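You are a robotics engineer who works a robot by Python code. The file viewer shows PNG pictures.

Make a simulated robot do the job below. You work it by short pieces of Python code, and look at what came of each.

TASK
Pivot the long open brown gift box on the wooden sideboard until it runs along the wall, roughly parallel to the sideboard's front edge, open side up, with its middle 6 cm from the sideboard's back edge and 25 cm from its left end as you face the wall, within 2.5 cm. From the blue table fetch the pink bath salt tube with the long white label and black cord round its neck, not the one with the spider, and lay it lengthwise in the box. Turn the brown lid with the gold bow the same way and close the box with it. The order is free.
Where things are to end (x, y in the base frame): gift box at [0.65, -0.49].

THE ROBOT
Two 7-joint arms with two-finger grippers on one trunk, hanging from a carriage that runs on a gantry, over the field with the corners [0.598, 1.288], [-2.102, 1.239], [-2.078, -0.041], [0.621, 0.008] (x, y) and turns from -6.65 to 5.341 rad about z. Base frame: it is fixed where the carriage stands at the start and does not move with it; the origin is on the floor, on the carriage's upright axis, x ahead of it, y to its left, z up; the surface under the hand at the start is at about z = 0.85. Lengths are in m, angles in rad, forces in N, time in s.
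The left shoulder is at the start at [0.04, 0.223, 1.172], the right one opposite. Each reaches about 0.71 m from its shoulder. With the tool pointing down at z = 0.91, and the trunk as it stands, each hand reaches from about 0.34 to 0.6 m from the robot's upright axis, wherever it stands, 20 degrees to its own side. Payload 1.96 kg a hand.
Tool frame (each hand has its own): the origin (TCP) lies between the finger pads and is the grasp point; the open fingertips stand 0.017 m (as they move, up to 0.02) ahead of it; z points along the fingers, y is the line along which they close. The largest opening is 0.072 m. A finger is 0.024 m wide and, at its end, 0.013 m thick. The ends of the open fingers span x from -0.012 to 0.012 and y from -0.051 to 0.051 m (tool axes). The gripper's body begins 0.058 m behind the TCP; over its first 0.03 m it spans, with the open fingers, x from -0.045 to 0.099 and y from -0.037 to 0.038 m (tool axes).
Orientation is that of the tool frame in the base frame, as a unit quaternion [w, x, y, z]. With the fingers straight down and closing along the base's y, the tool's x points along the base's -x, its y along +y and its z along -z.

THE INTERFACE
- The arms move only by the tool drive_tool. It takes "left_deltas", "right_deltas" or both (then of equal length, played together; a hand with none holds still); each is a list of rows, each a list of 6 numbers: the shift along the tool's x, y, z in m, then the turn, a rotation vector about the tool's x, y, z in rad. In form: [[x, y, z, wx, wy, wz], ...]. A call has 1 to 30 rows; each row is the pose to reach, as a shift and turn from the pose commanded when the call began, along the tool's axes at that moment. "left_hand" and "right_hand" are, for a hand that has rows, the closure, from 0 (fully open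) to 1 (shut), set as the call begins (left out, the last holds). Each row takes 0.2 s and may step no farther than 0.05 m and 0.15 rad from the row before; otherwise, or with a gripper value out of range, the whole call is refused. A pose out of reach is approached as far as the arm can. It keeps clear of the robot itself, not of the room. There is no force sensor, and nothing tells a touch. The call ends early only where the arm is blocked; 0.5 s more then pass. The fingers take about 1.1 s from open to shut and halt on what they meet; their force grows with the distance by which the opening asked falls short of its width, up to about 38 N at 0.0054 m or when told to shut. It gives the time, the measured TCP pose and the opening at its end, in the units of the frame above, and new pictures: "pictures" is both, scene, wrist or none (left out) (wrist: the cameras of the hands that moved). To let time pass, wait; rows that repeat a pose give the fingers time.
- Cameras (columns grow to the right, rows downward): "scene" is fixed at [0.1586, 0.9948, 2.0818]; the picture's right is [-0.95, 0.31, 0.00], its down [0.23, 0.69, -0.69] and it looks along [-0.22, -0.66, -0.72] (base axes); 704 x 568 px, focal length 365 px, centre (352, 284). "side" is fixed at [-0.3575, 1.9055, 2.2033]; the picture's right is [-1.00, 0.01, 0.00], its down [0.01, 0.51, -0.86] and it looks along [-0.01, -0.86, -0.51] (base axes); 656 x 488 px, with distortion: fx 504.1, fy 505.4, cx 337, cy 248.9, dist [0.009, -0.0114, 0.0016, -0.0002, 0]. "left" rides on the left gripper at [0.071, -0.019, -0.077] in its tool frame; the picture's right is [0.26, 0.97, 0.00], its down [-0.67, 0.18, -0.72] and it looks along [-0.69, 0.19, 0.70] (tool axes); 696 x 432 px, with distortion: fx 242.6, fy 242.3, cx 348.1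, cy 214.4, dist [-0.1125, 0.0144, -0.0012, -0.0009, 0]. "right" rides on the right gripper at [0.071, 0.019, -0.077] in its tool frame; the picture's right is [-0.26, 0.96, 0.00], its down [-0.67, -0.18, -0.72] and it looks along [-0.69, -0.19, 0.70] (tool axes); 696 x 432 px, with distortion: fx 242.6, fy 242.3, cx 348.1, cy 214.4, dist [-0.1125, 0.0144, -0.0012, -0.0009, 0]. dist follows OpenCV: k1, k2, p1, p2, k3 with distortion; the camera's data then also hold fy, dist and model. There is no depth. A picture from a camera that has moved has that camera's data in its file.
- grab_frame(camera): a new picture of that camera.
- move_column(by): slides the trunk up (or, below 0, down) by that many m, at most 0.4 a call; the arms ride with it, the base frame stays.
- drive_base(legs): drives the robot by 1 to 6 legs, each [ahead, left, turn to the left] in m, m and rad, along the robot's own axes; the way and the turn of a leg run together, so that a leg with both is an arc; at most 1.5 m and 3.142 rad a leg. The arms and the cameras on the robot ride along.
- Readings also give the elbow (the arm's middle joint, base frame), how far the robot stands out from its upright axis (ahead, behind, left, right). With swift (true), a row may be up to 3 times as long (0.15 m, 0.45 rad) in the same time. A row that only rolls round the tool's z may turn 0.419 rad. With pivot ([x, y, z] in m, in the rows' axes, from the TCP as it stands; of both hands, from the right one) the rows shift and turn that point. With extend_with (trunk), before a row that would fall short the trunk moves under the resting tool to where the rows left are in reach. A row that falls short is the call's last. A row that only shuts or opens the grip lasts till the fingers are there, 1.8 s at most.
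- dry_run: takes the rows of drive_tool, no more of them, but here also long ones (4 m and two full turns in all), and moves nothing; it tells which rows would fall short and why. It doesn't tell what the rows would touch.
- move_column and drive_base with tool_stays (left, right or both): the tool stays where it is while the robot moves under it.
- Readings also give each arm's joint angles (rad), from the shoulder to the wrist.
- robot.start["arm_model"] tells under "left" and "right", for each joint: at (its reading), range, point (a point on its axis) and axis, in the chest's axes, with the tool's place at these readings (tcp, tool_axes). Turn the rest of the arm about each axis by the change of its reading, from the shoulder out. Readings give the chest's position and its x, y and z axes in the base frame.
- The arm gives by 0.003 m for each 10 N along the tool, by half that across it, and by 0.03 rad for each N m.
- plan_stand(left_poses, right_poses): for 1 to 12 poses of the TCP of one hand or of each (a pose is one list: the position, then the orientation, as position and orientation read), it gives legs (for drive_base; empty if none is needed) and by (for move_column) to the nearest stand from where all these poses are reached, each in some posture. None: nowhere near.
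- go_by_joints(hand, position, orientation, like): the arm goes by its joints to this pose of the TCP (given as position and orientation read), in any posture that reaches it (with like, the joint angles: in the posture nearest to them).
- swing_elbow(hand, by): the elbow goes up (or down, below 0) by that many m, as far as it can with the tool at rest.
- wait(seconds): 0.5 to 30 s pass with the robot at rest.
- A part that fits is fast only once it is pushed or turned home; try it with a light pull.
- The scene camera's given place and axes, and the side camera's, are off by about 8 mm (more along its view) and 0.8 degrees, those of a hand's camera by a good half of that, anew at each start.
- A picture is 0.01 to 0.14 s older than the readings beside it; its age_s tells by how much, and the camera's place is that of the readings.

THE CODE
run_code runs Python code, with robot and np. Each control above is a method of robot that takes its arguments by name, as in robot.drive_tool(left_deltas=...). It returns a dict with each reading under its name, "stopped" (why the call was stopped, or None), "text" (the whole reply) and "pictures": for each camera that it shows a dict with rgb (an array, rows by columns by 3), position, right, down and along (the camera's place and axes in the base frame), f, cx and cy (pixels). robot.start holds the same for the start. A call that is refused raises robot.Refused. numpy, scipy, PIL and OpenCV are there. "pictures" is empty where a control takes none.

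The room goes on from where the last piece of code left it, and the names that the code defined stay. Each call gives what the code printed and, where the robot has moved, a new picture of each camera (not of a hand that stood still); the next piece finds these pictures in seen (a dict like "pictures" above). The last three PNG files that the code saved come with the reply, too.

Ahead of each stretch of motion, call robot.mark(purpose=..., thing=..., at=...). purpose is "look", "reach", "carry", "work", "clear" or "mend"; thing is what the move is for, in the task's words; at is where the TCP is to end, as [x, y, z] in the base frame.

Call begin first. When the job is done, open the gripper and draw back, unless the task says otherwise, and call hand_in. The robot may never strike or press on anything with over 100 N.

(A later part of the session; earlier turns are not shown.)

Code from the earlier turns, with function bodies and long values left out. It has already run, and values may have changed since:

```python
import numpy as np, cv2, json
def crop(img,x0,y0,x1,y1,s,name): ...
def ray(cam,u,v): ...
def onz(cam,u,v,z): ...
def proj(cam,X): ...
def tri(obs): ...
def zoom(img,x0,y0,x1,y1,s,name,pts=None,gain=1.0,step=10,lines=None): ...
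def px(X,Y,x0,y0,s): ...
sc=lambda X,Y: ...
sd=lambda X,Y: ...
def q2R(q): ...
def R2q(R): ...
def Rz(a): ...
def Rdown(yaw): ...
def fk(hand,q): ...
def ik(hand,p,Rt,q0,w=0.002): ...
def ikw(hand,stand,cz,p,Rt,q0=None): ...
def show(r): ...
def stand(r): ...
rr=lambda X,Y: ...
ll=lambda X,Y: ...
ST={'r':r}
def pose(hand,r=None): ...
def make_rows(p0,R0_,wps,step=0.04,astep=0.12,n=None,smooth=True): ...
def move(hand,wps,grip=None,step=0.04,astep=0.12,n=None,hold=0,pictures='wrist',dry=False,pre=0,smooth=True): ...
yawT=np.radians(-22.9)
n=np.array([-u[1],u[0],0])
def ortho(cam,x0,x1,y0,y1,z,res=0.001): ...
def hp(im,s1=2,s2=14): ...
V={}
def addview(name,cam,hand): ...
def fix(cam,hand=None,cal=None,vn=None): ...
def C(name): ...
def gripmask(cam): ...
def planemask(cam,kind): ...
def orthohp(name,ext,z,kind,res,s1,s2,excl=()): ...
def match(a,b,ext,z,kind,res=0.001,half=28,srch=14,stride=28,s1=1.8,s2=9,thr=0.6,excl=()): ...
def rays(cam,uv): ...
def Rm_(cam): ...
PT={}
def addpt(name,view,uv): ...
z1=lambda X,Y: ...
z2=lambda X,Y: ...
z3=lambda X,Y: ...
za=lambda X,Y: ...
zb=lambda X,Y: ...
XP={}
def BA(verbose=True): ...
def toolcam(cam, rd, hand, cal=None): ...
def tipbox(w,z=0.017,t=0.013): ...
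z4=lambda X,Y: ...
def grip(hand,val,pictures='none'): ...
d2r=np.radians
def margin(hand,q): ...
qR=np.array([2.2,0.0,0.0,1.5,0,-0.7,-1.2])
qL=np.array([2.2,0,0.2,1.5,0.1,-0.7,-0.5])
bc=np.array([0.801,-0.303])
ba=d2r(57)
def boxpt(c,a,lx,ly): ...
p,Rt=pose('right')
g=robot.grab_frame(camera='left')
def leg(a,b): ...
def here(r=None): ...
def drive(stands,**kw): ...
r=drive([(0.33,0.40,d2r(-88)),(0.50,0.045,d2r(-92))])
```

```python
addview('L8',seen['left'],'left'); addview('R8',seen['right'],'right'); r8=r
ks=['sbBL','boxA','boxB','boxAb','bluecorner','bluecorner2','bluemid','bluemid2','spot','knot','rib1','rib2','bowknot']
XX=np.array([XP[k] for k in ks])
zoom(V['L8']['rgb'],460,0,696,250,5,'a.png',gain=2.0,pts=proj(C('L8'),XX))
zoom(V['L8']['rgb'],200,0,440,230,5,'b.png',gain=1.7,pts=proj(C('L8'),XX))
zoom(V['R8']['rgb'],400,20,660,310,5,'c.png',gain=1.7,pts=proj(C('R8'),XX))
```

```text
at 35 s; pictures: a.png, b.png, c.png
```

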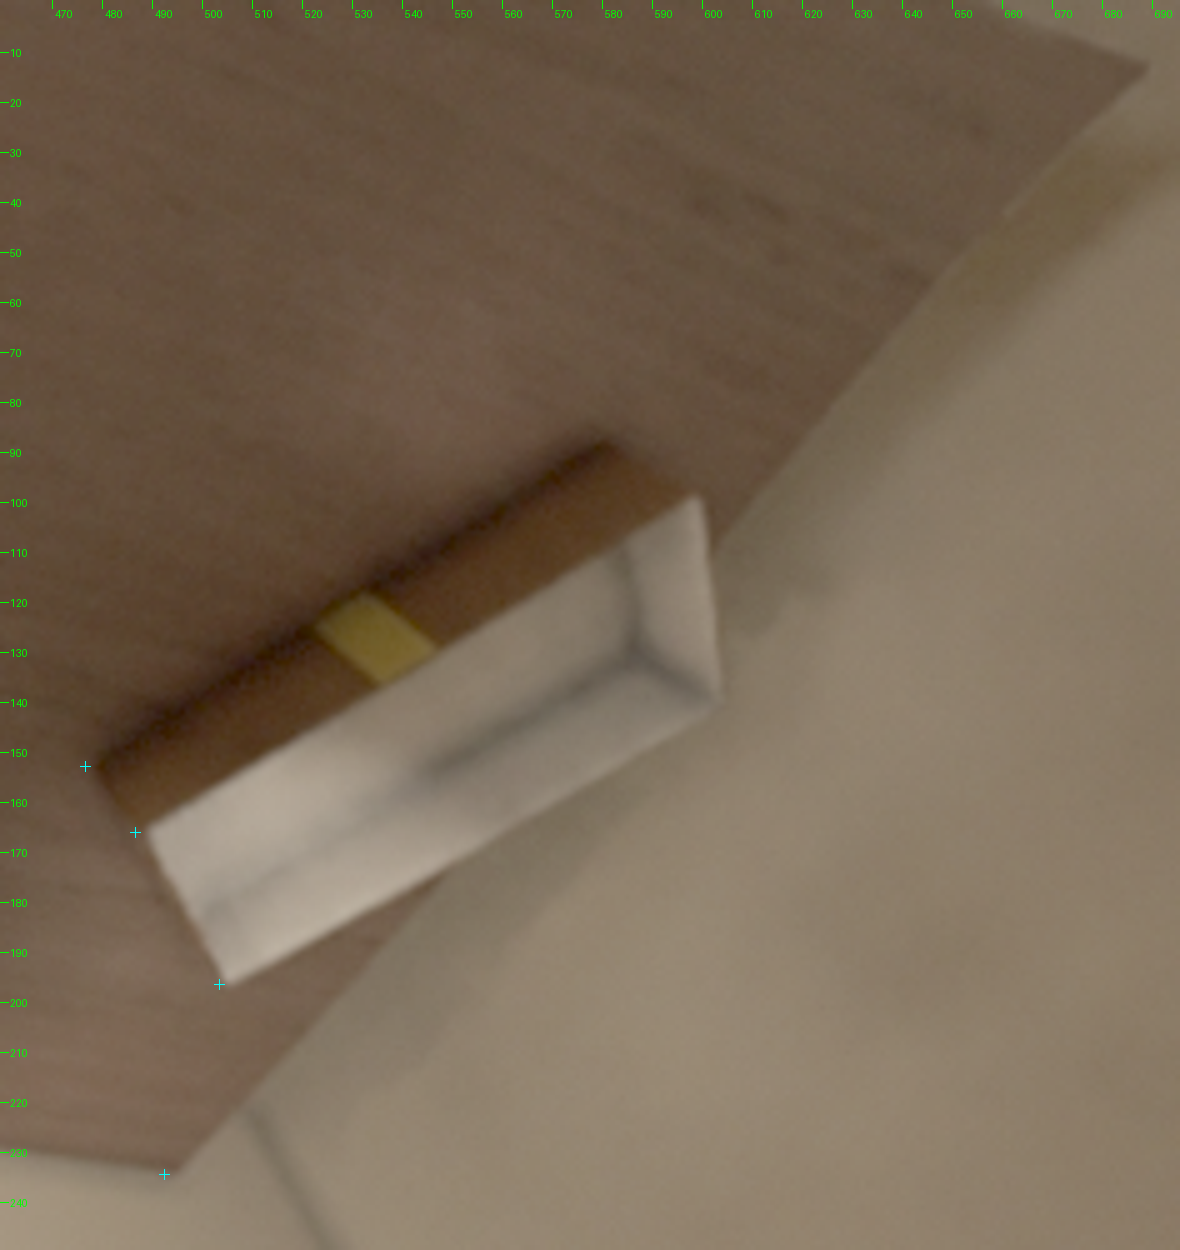

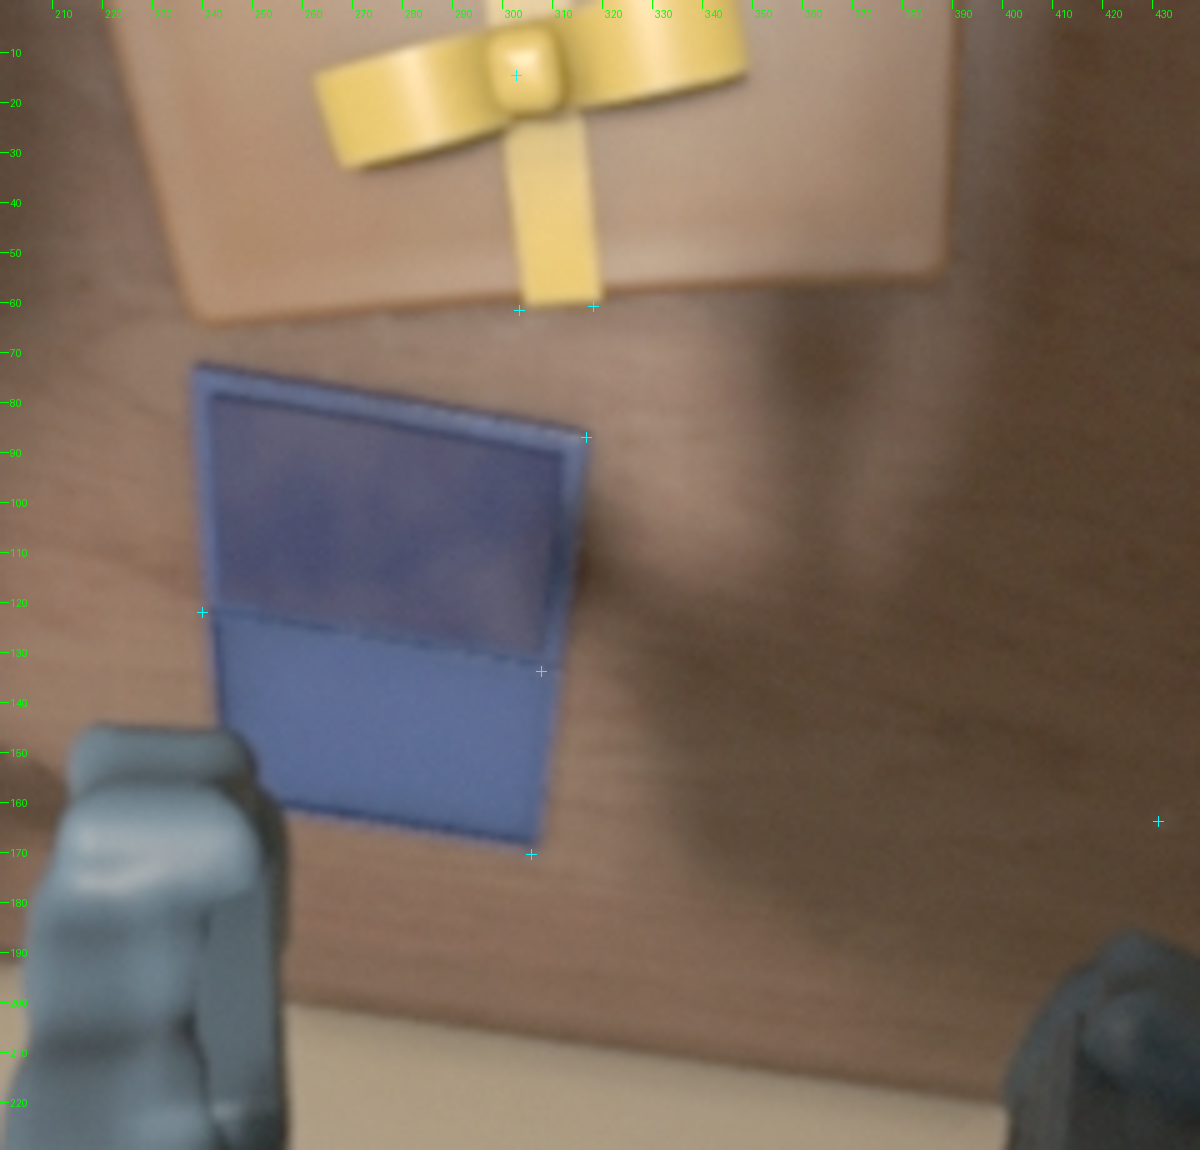

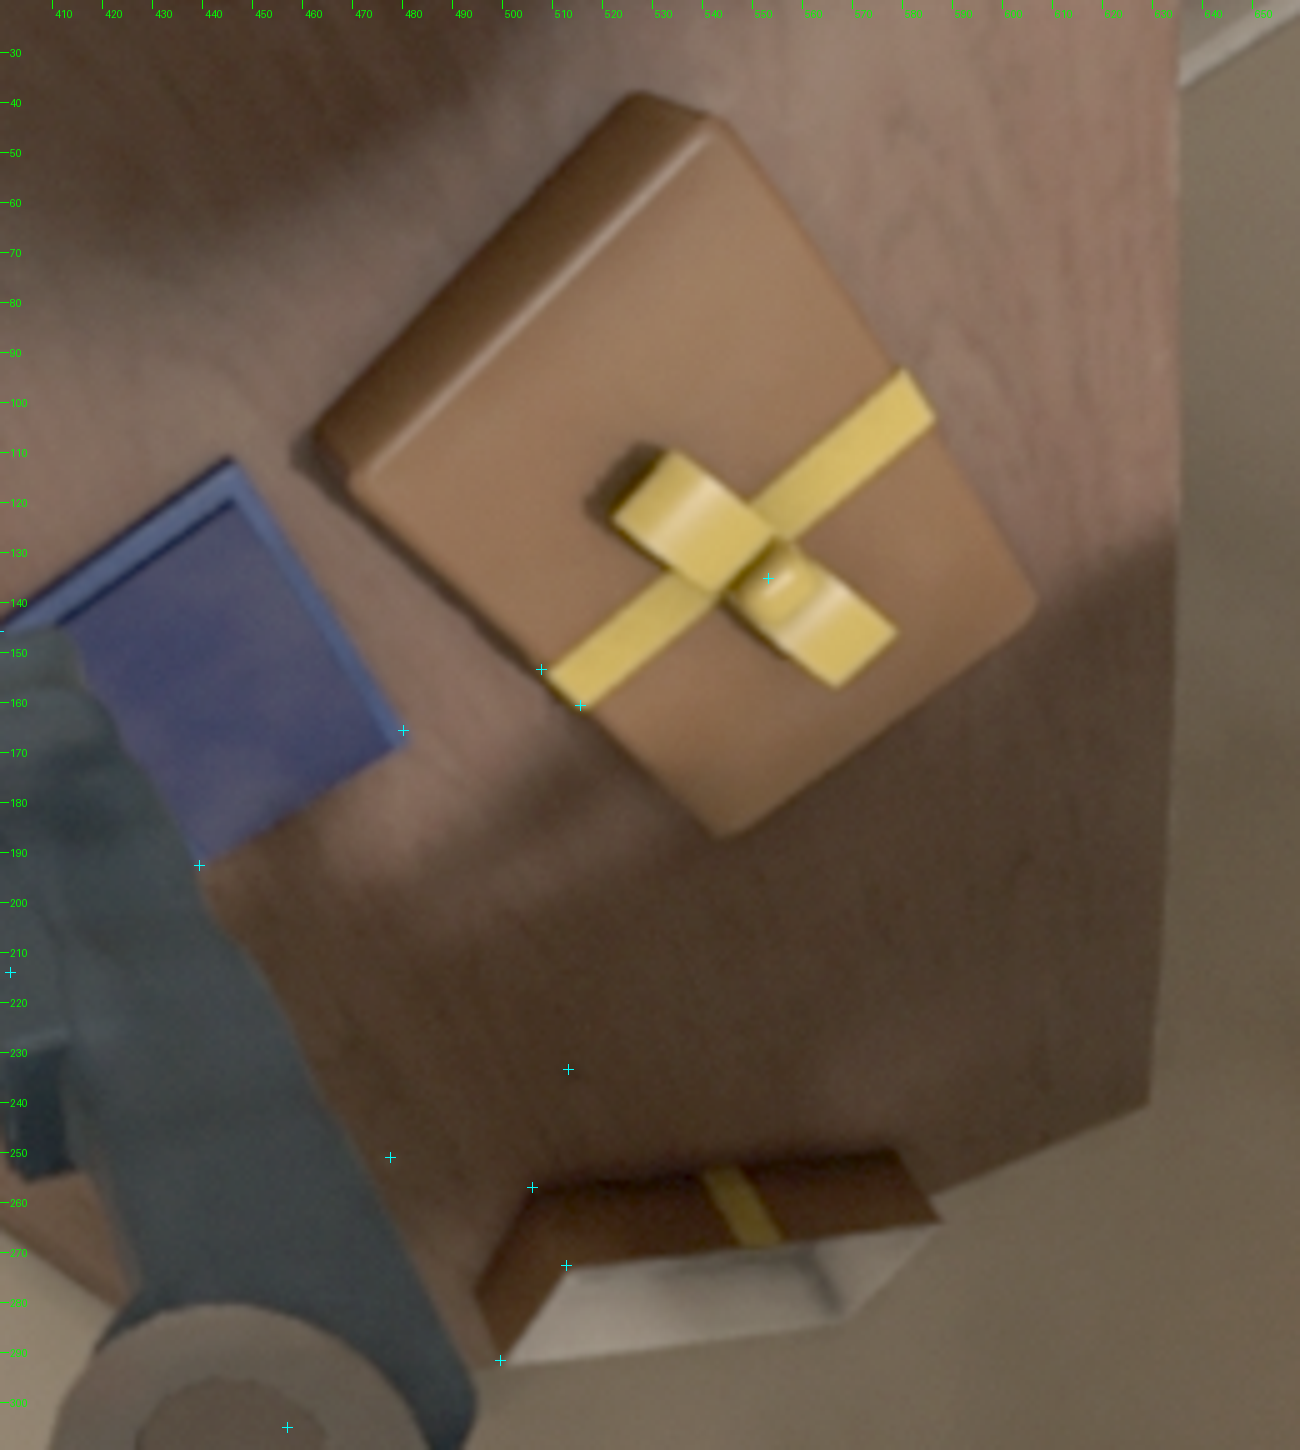

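```python
a_=lambda X,Y:px(X,Y,460,0,5); b_=lambda X,Y:px(X,Y,200,0,5); c_=lambda X,Y:px(X,Y,400,20,5)
for k,p_ in[('sbBL',(178,1174)),('boxA',(146,831)),('boxB',(228,987)),('boxAb',(97,768)),('boxD',(700,492)),('boxC',(724,706)),('boxDb',(608,438)),('sbFL',(1152,66)),('boxrib1',(383,688)),('boxrib2',(441,650))]: addpt(k,'L8',a_(*p_))
for k,p_ in[('bluecorner',(591,432)),('bluecorner2',(540,849)),('rib1',(525,306)),('rib2',(602,301)),('bowknot',(525,70))]: addpt(k,'L8',b_(*p_))
for k,p_ in[('boxA',(568,1271)),('boxB',(505,1365)),('boxAb',(535,1190)),('boxD',(942,1223)),('boxC',(845,1320)),('boxDb',(895,1150)),('sbFL',(1150,1105)),('bluecorner',(410,743)),('rib1',(545,676)),('rib2',(584,711)),('bowknot',(776,590)),('rib3',(905,368)),('rib4',(936,416)),('boxrib1',(742,1250)),('boxrib2',(782,1246))]: addpt(k,'R8',c_(*p_))
addpt('rib3','R0',za(1049,152)); addpt('rib4','R0',za(1062,214)); addpt('rib3','L0',zb(908,402)); addpt('rib4','L0',zb(925,455)); addpt('sbFL','L0',zb(1110,1107)); addpt('boxC','R0',za(822,1117))
for k in('bluemid','bluemid2','spot','knot'): PT.pop(k,None)
def tri2(cs,k):
    A=np.zeros((3,3));b=np.zeros(3)
    for v,uv in PT[k].items():
        d=Rm_(cs[v])@rays(V[v],uv)[0]; d/=np.linalg.norm(d); M=np.eye(3)-np.outer(d,d); A+=M; b+=M@cs[v]['position']
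    return np.linalg.solve(A,b)
BA()
A_,B_,C_,D_=[XP['box'+k] for k in 'ABCD']
print('centre',(A_+B_+C_+D_)/4,'len',np.linalg.norm(D_-A_),np.linalg.norm(C_-B_),'wid',np.linalg.norm(A_-B_),np.linalg.norm(C_-D_),'ang',np.degrees(np.arctan2(*(D_-A_)[1::-1])),np.degrees(np.arctan2(*(C_-B_)[1::-1])))
for uv in[b_(300,1002),b_(990,1102),a_(20,1150)]: print('back edge',onz(C('L8'),*uv,0.85))
for uv in[c_(1182,10),c_(1175,520)]: print('front edge',onz(C('R8'),*uv,0.85))
# wall corner line
for v,uvs in(('L8',[a_(250,1110),(625,428)]),('R0',[(337,285),(335,345)]),('L0',[(133,258),(60,360)])):
    print(v,[ (ray(C(v),*uv)[0][:2].round(3).tolist(),round(float(np.degrees(np.arctan2(*ray(C(v),*uv)[1][1::-1]))),2)) for uv in uvs])
```

```text
('R1', 'L1', 'table') 0.16
('R1', 'R2', 'table') 0.56
('L1', 'R2', 'table') 0.42
('R1', 'R3', 'table') 0.57
('L1', 'R3', 'table') 0.4
('R2', 'R3', 'table') 0.44
tc ([-1.3317, 0.0232, 0.7753], 1.6)
sc ([-1.3044, 0.0411, 0.7754], 1.3)
barcode ([-1.2581, -0.0038, 0.7869], 1.1)
bag ([-1.2167, -0.0792, 0.7651], 1.0)
charm ([-1.1877, -0.0096, 0.7886], 1.2)
charm2 ([-1.2241, -0.028, 0.7915], 0.8)
text ([-1.2887, 0.0048, 0.7889], 0.3)
sbBL ([0.8984, -0.548, 0.8494], 0.7)
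boxA ([0.718, -0.3544, 0.895], 0.5)
boxB ([0.7892, -0.4038, 0.897], 0.4)
boxAb ([0.7162, -0.3535, 0.8562], 0.5)
bluecorner ([0.4307, -0.3103, 0.8597], 0.9)
bluecorner2 ([0.4326, -0.451, 0.8629], 0.6)
rib1 ([0.4116, -0.2752, 0.8846], 0.3)
rib2 ([0.4295, -0.2703, 0.885], 0.2)
bowknot ([0.4073, -0.2245, 0.9017], 0.9)
boxD ([0.8198, -0.2064, 0.8942], 0.2)
boxC ([0.8904, -0.2562, 0.8955], 0.3)
boxDb ([0.8183, -0.2052, 0.8548], 0.4)
sbFL ([0.891, -0.0884, 0.8514], 0.5)
boxrib1 ([0.7628, -0.2883, 0.8952], 0.1)
boxrib2 ([0.7723, -0.2723, 0.8958], 0.5)
rib3 ([0.3858, -0.1789, 0.8845], 0.5)
rib4 ([0.4037, -0.1738, 0.8842], 0.5)
right [-0.0016 -0.0015  0.0041 -0.0001 -0.0059 -0.0076] [0.0007 0.0016 0.0016 0.0011 0.0028 0.0027]
left [ 0.0049  0.0017 -0.004   0.01    0.0021  0.0073] [0.0009 0.0017 0.0017 0.0017 0.0029 0.0028]
{'table': np.float64(0.7630706058049885), 'side': np.float64(0.85)} [0.0024 0.01  ] cost 64.0875305326936
L0 [ 0.0005  0.0002  0.0002  0.0002 -0.0005  0.0005]
L1 [ 0.0001  0.001   0.      0.0012 -0.0003 -0.0004]
L8 [-0.0002 -0.0004 -0.     -0.0004  0.0004 -0.0002]
R0 [-0.      0.0001  0.0003  0.     -0.0004  0.    ]
R1 [ 0.0003 -0.0007 -0.0002 -0.0009 -0.0002  0.0004]
R2 [-0.0005  0.0003 -0.0007  0.0003  0.001  -0.0006]
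R3 [ 0.0001 -0.0006  0.0009 -0.0002 -0.0002 -0.    ]
R8 [-0.0003  0.0002 -0.0004  0.      0.0007  0.0002]
centre [ 0.8043 -0.3052  0.8954] len 0.1796402339024917 0.17898562756614228 wid 0.0866728677269894 0.08636674892241869 ang 55.47540788358031 55.57044680916563
back edge [ 0.3439 -0.5541  0.85  ]
back edge [ 0.6393 -0.5498  0.85  ]
back edge [ 0.8065 -0.5475  0.85  ]
front edge [ 0.3686 -0.0932  0.85  ]
front edge [ 0.5188 -0.0929  0.85  ]
L8 [([0.446, -0.199], -33.18), ([0.446, -0.199], -33.07)]
R0 [([0.31, -0.323], -18.33), ([0.31, -0.323], -18.2)]
L0 [([0.236, -0.051], -33.95), ([0.236, -0.051], -34.98)]
at 35 s; pictures: none, as the robot has not moved
```

```python
bc=np.array([0.8043,-0.3052]); ba=d2r(55.5)
pinch=np.array(boxpt(bc,ba,0,0.0425)+[0.885])
hov=pinch.copy(); hov[2]=0.965
via=np.array([0.66,-0.278,1.06])
wps=[(via,Rdown(d2r(-112))),(hov,Rdown(ba-np.pi))]
move('left',wps,dry=True)
robot.mark(purpose='reach',thing='long open brown gift box',at=pinch.tolist())
r=move('left',wps,grip=1-0.032/0.072)
print(r['left_elbow'],r['stands out'])
addview('L9',r['pictures']['left'],'left'); r9=r
def boxlines(c,a,L=0.1795,W=0.0865,z=0.895):
    return np.array([boxpt(c,a,sx*L/2,sy*W/2)+[z] for sx,sy in[(1,1),(1,-1),(-1,-1),(-1,1),(1,1)]])
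def dense(Pn,k=12): return np.vstack([np.linspace(Pn[i],Pn[i+1],k) for i in range(len(Pn)-1)])
zoom(V['L9']['rgb'],200,0,560,300,4,'a.png',gain=1.8,step=20,lines=[proj(C('L9'),dense(boxlines(bc,ba)))])
```

```text
every row is in reach
left 11 rows; stopped None pos [ 0.7688 -0.2795  0.9659] err [-0.0005  0.0016  0.0009] rot err [0.0062 0.001  0.0007] w 0.032 q [2.573, 0.698, 0.351, 2.26, 0.813, -0.302, -0.911] t 38.0
left joints allow a turn about the tool's z of [2.094, -3.84]
[0.8847, -0.1515, 1.3315] [0.46, 0.094, 0.455, 0.362]
at 38 s; pictures: scene, left, side, a.png
```

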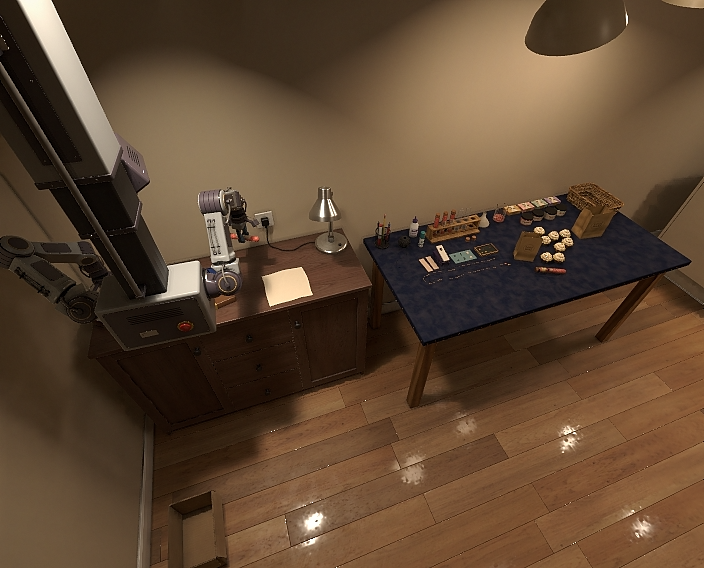

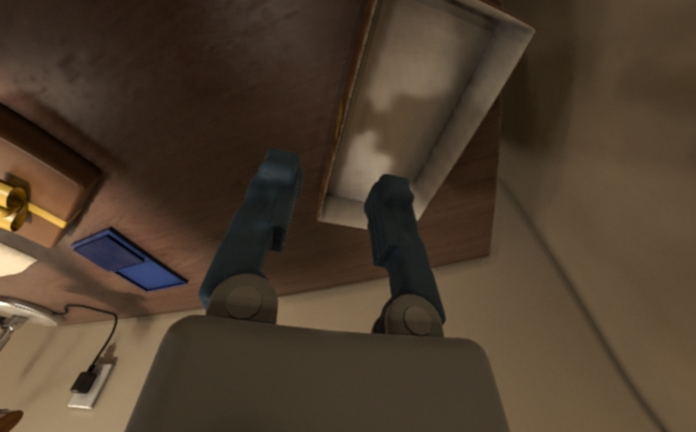

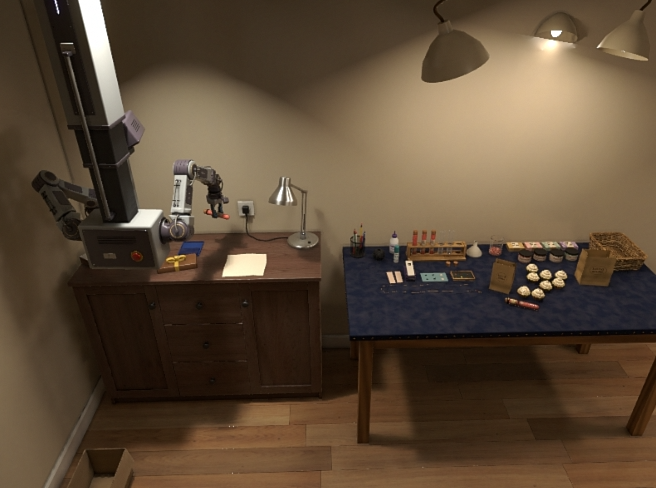

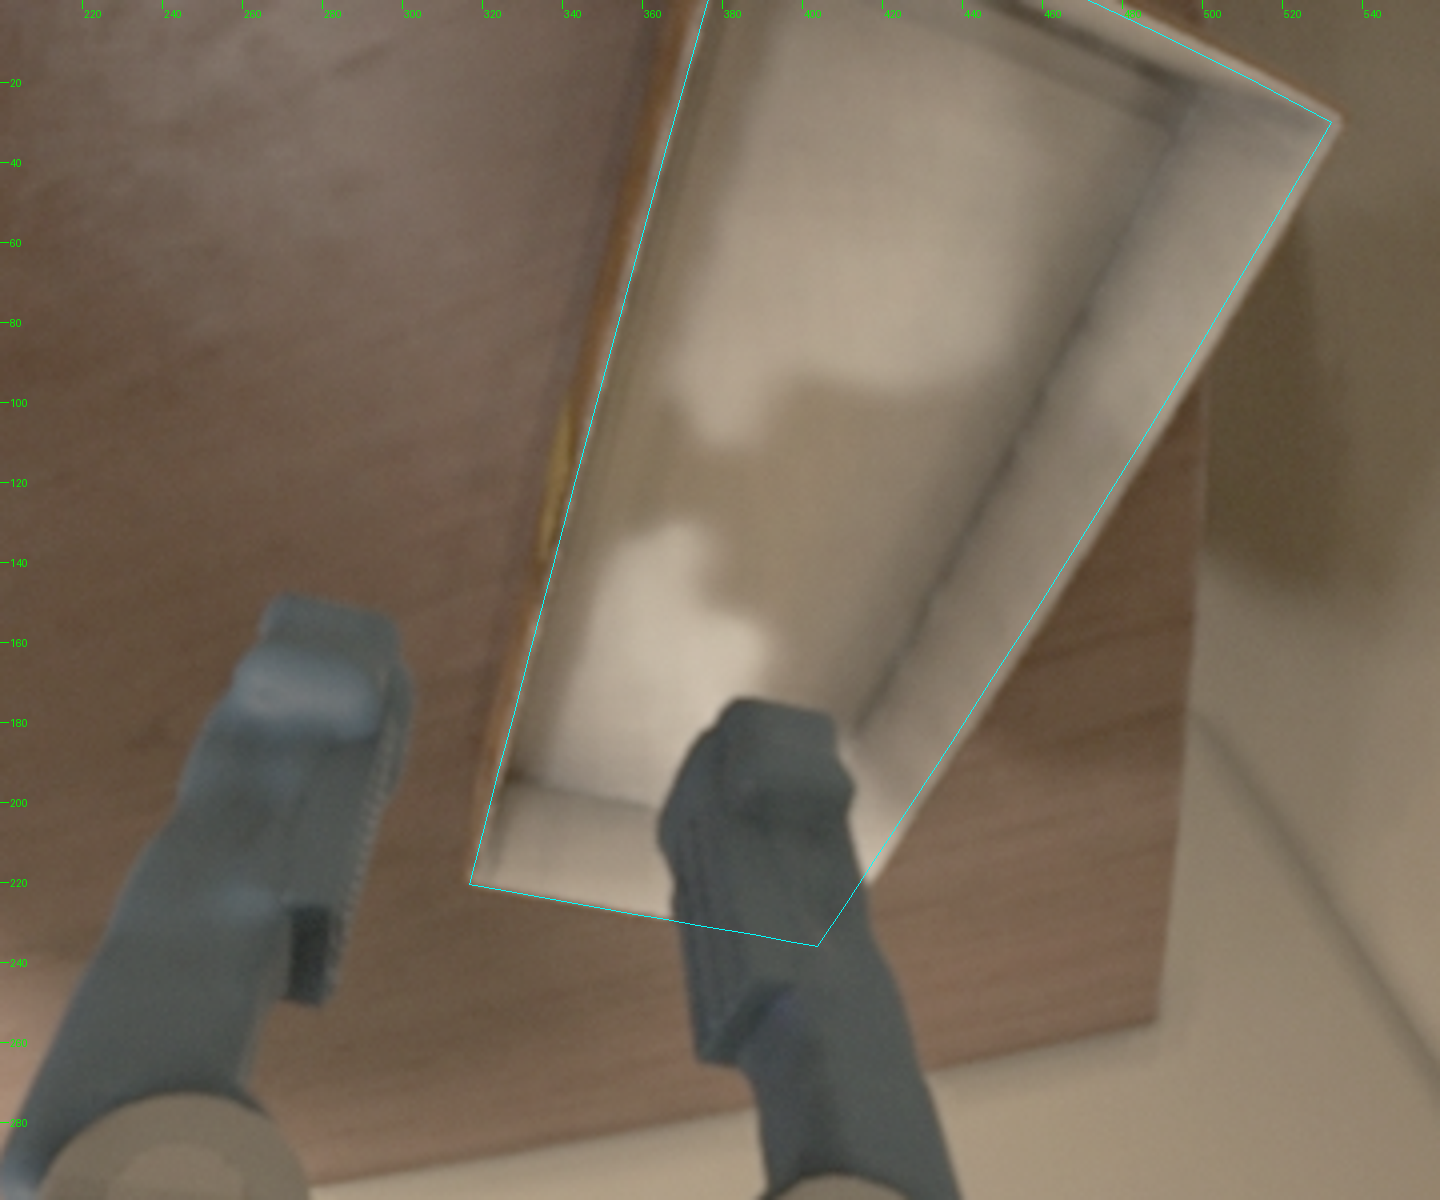

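```python
r=robot.swing_elbow(hand='left',by=0.045); ST['r']=r
print(r['left_elbow'],r['stands out'],r['left_joint angles'],r['left_position'],r['stopped'])
if r['stands out'][2]<0.44:
    r=move('left',[(pinch,Rdown(ba-np.pi))],step=0.022)
    print(r['left_elbow'],r['stands out'])
    addview('L10',r['pictures']['left'],'left'); r10=r
    zoom(V['L10']['rgb'],200,0,680,360,3,'a.png',gain=1.8,step=20,lines=[proj(C('L10'),dense(boxlines(bc,ba)))])
```

```text
[0.8222, -0.1521, 1.3735] [0.46, 0.094, 0.385, 0.362] [2.655, 0.398, 0.072, 2.274, 0.412, -0.346, -0.833] [0.7685, -0.2809, 0.9659] None
left 6 rows; stopped None pos [ 0.7686 -0.2827  0.8842] err [-0.0007 -0.0016 -0.0008] rot err [-0.0027  0.0008  0.0078] w 0.032 q [2.323, 0.407, 0.084, 2.182, 0.337, -0.108, -0.845] t 40.9
left joints allow a turn about the tool's z of [2.269, -4.014]
[0.8202, -0.2108, 1.3164] [0.46, 0.094, 0.387, 0.362]
at 41 s; pictures: scene, left, side, a.png
```

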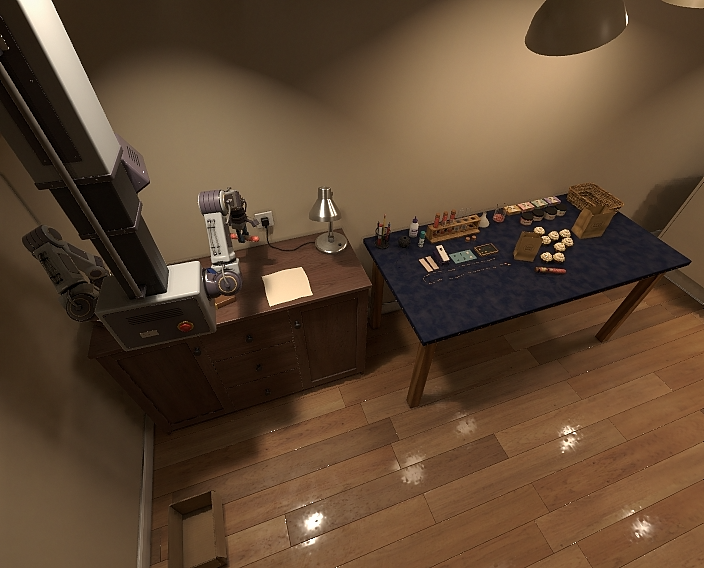

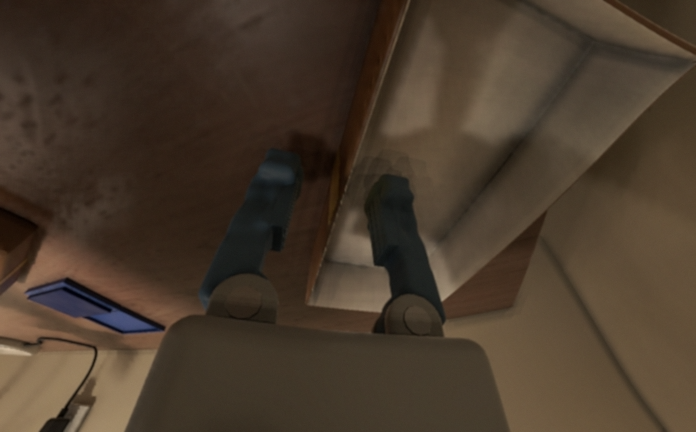

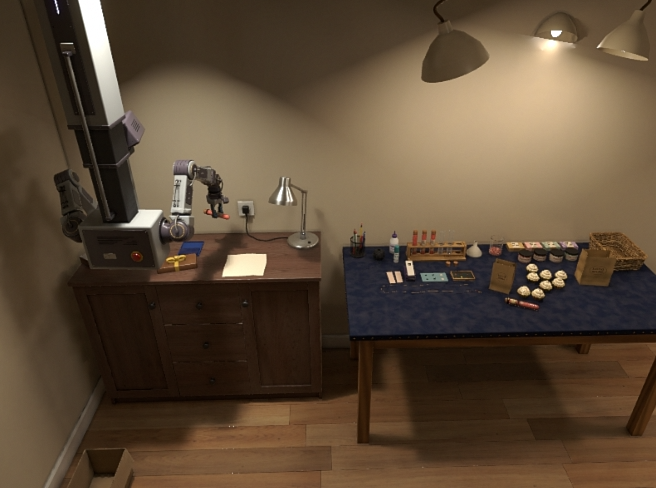

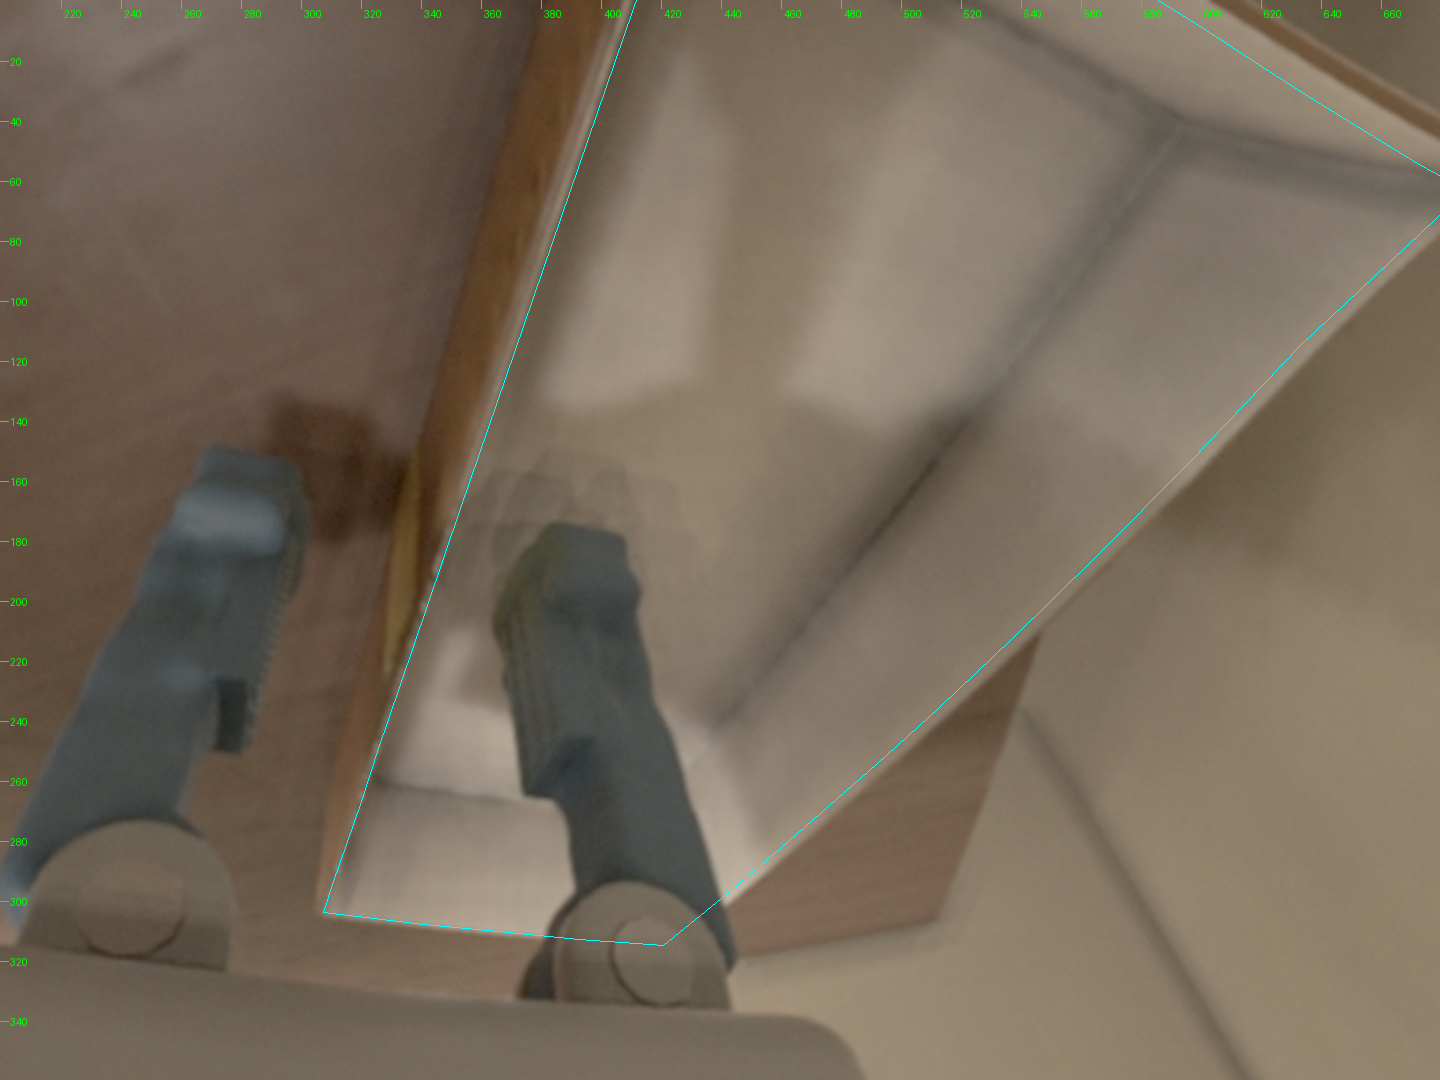

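```python
bt=np.array([0.649,-0.4855]); at_=d2r(0.9)
pT=np.array(boxpt(bt,at_,0,0.0425)+[0.8845])
r=grip('left',1.0,pictures='wrist'); addview('L11',r['pictures']['left'],'left'); r11=r
p,Rt=pose('left')
wps=[(p+(pT-p)*0.04+[0,0,0.009],Rdown(ba-np.pi-d2r(2))),((p+pT)/2+[0,0,0.012],Rdown(d2r(24)-np.pi)),(pT+[0.003,0.004,0.009],Rdown(at_-np.pi)),(pT,Rdown(at_-np.pi))]
move('left',wps,dry=True,step=0.025,astep=0.1)
if 0.0003<r['left_width']<0.006 or True:
    zoom(V['L11']['rgb'],200,0,680,360,3,'a.png',gain=1.8,step=20,lines=[proj(C('L11'),dense(boxlines(bc,ba)))])
```

```text
left grip 1.0 w 0.0027 pos [0.7686, -0.2827, 0.8841] None t 42.0
every row is in reach
at 42 s; pictures: scene, left, side, a.png
```

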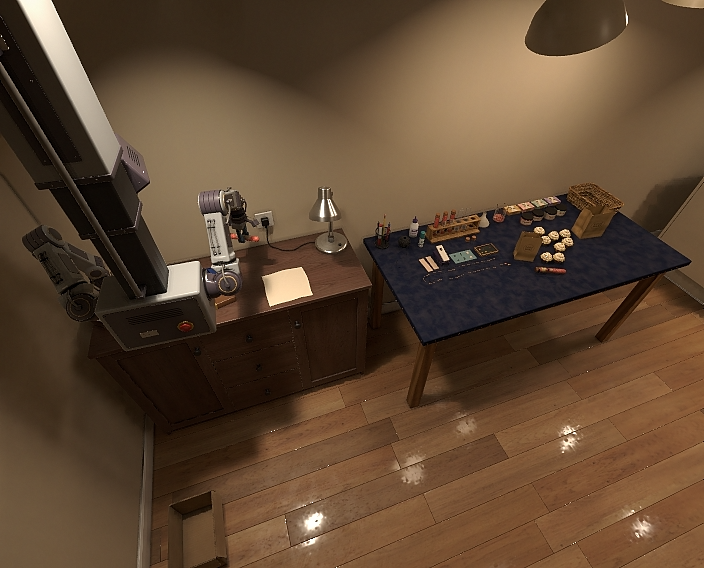

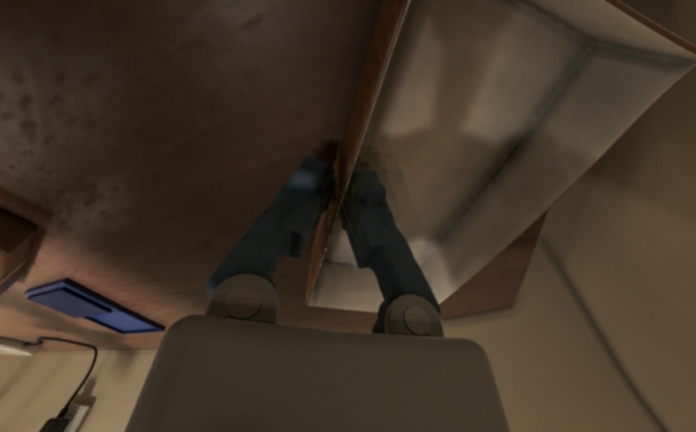

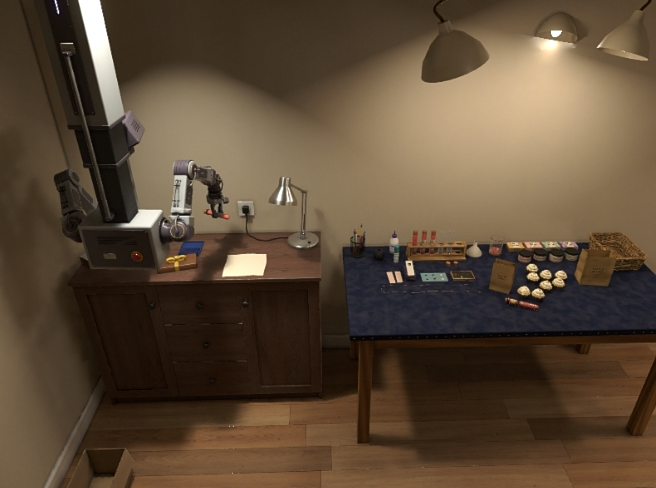

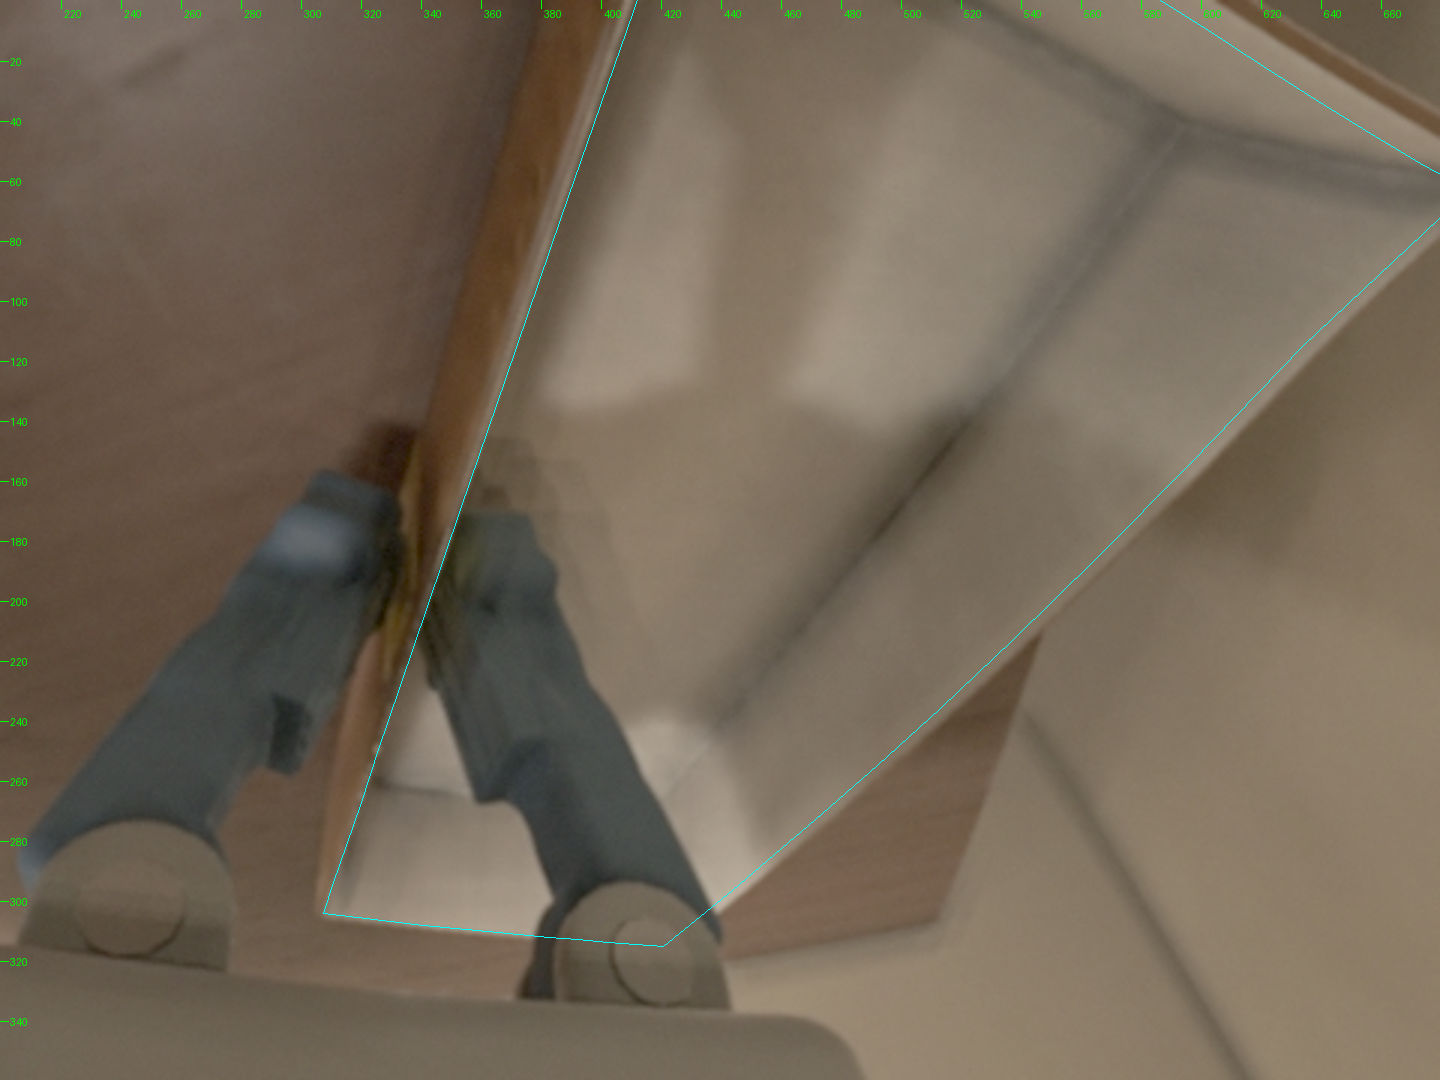

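```python
robot.mark(purpose='carry',thing='long open brown gift box: pivot it to run along the wall',at=pT.tolist())
wps=[(p+(pT-p)*0.05+[0,0,0.005],Rdown(ba-np.pi-d2r(2.5))),((p+pT)/2+[0,0,0.007],Rdown(d2r(25)-np.pi)),(pT+[0.005,0.007,0.005],Rdown(at_+d2r(1)-np.pi)),(pT,Rdown(at_-np.pi))]
r=move('left',wps,step=0.022,astep=0.09)
print(r['left_elbow'],r['stands out'])
addview('L12',r['pictures']['left'],'left'); r12=r
zoom(V['L12']['rgb'],200,0,696,360,3,'a.png',gain=1.8,step=20,lines=[proj(C('L12'),dense(boxlines(bt,at_)))])
```

```text
left 13 rows; stopped None pos [ 0.6474 -0.4411  0.8841] err [-0.0009  0.0019 -0.0004] rot err [-0.004   0.004  -0.0077] w 0.0027 q [2.005, -0.056, 0.197, 1.354, 0.19, -0.646, -1.506] t 45.3
left joints allow a turn about the tool's z of [2.094, -5.411]
[0.6965, -0.2593, 1.2562] [0.511, 0.094, 0.276, 0.362]
at 45 s; pictures: scene, left, side, a.png
```

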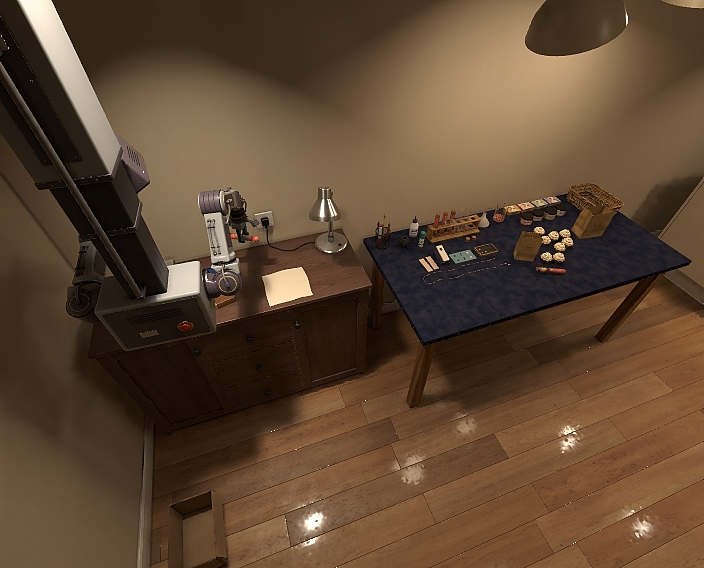

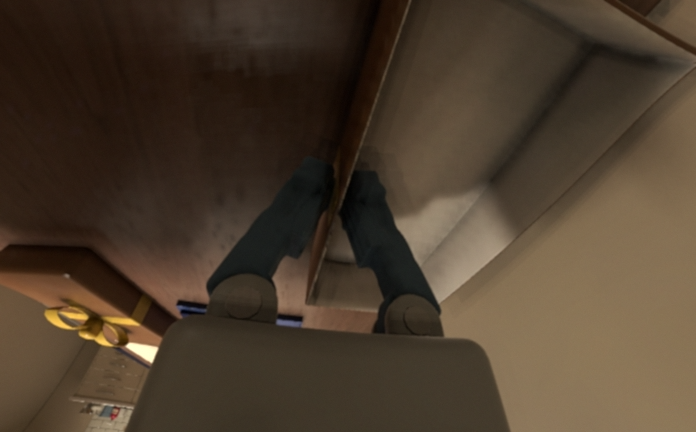

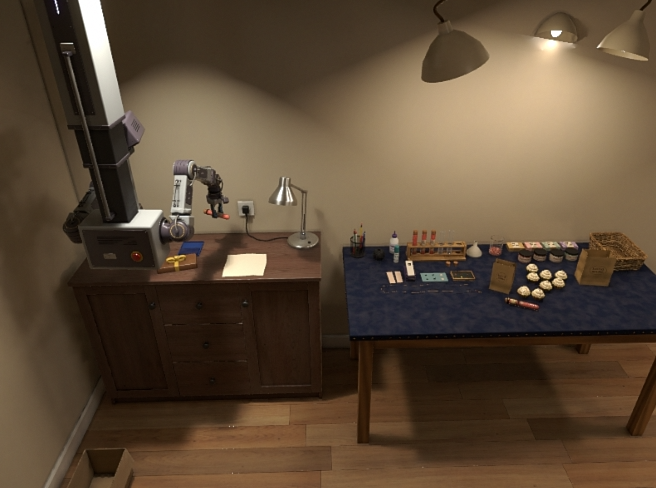

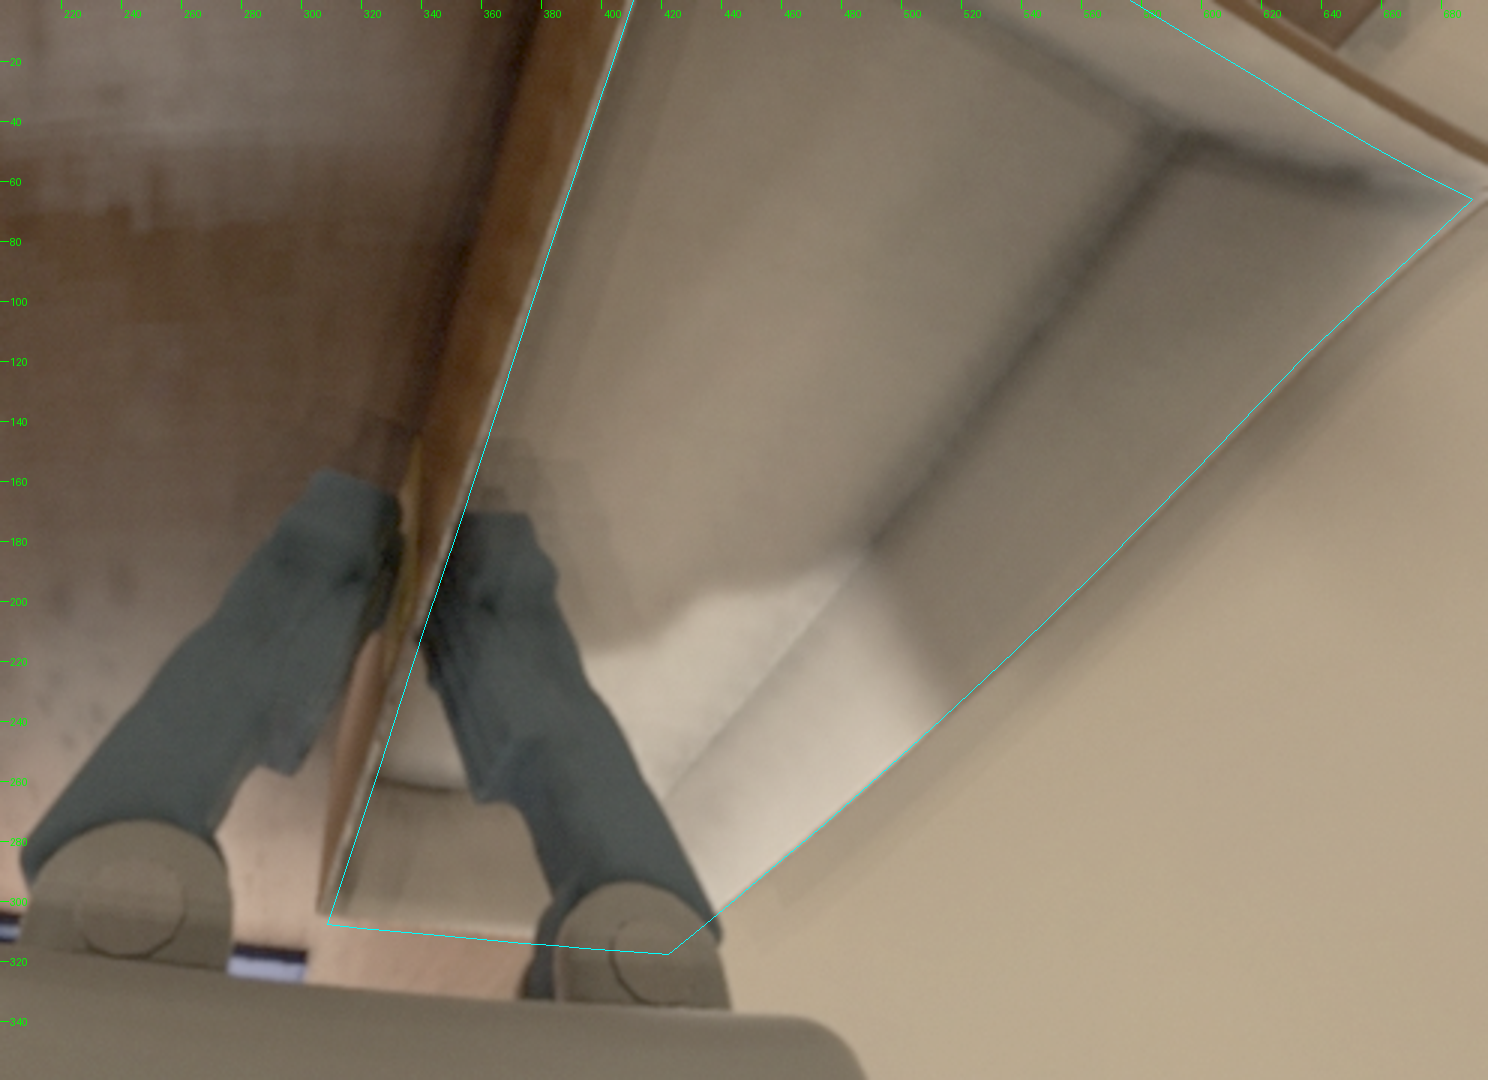

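```python
def body2base(a,l,st=None):
    st=here() if st is None else st
    return np.array(st[:2])+Rz(st[2])[:2,:2]@[a,l]
p,Rt=pose('left'); h=here()[2]
ret=np.r_[body2base(0.295,0.06),1.04]
robot.mark(purpose='clear',thing='long open brown gift box',at=ret.tolist())
wps=[(p+[0,0,0.05],Rdown(at_-np.pi)),(p+[-0.02,0.05,0.115],Rdown(at_-np.pi+d2r(7))),(ret,Rdown(h-d2r(63)))]
move('left',wps,dry=True)
r=move('left',wps,grip=0.5,pre=2,step=0.036)
print(r['left_elbow'],r['stands out'])
addview('L13',r['pictures']['left'],'left'); r13=r
g=robot.grab_frame(camera='right'); addview('R13',g['pictures']['right'],'right')
zoom(V['L13']['rgb'],396,0,696,260,5,'a.png',gain=1.8,step=20,lines=[proj(C('L13'),dense(boxlines(bt,at_)))])
zoom(V['L13']['rgb'],100,40,400,280,5,'b.png',gain=1.8,step=20)
```

```text
every row is in reach
left 12 rows; stopped None pos [ 0.5543 -0.2645  1.0421] err [-0.0009 -0.0022  0.0021] rot err [ 0.0032 -0.0054  0.0006] w 0.0358 q [2.716, 0.009, 0.74, 2.115, 0.375, -0.679, -0.649] t 48.8
left joints allow a turn about the tool's z of [2.443, -3.84]
[0.7061, -0.1387, 1.4016] [0.46, 0.094, 0.286, 0.362]
at 49 s; pictures: scene, left, side, a.png, b.png
```

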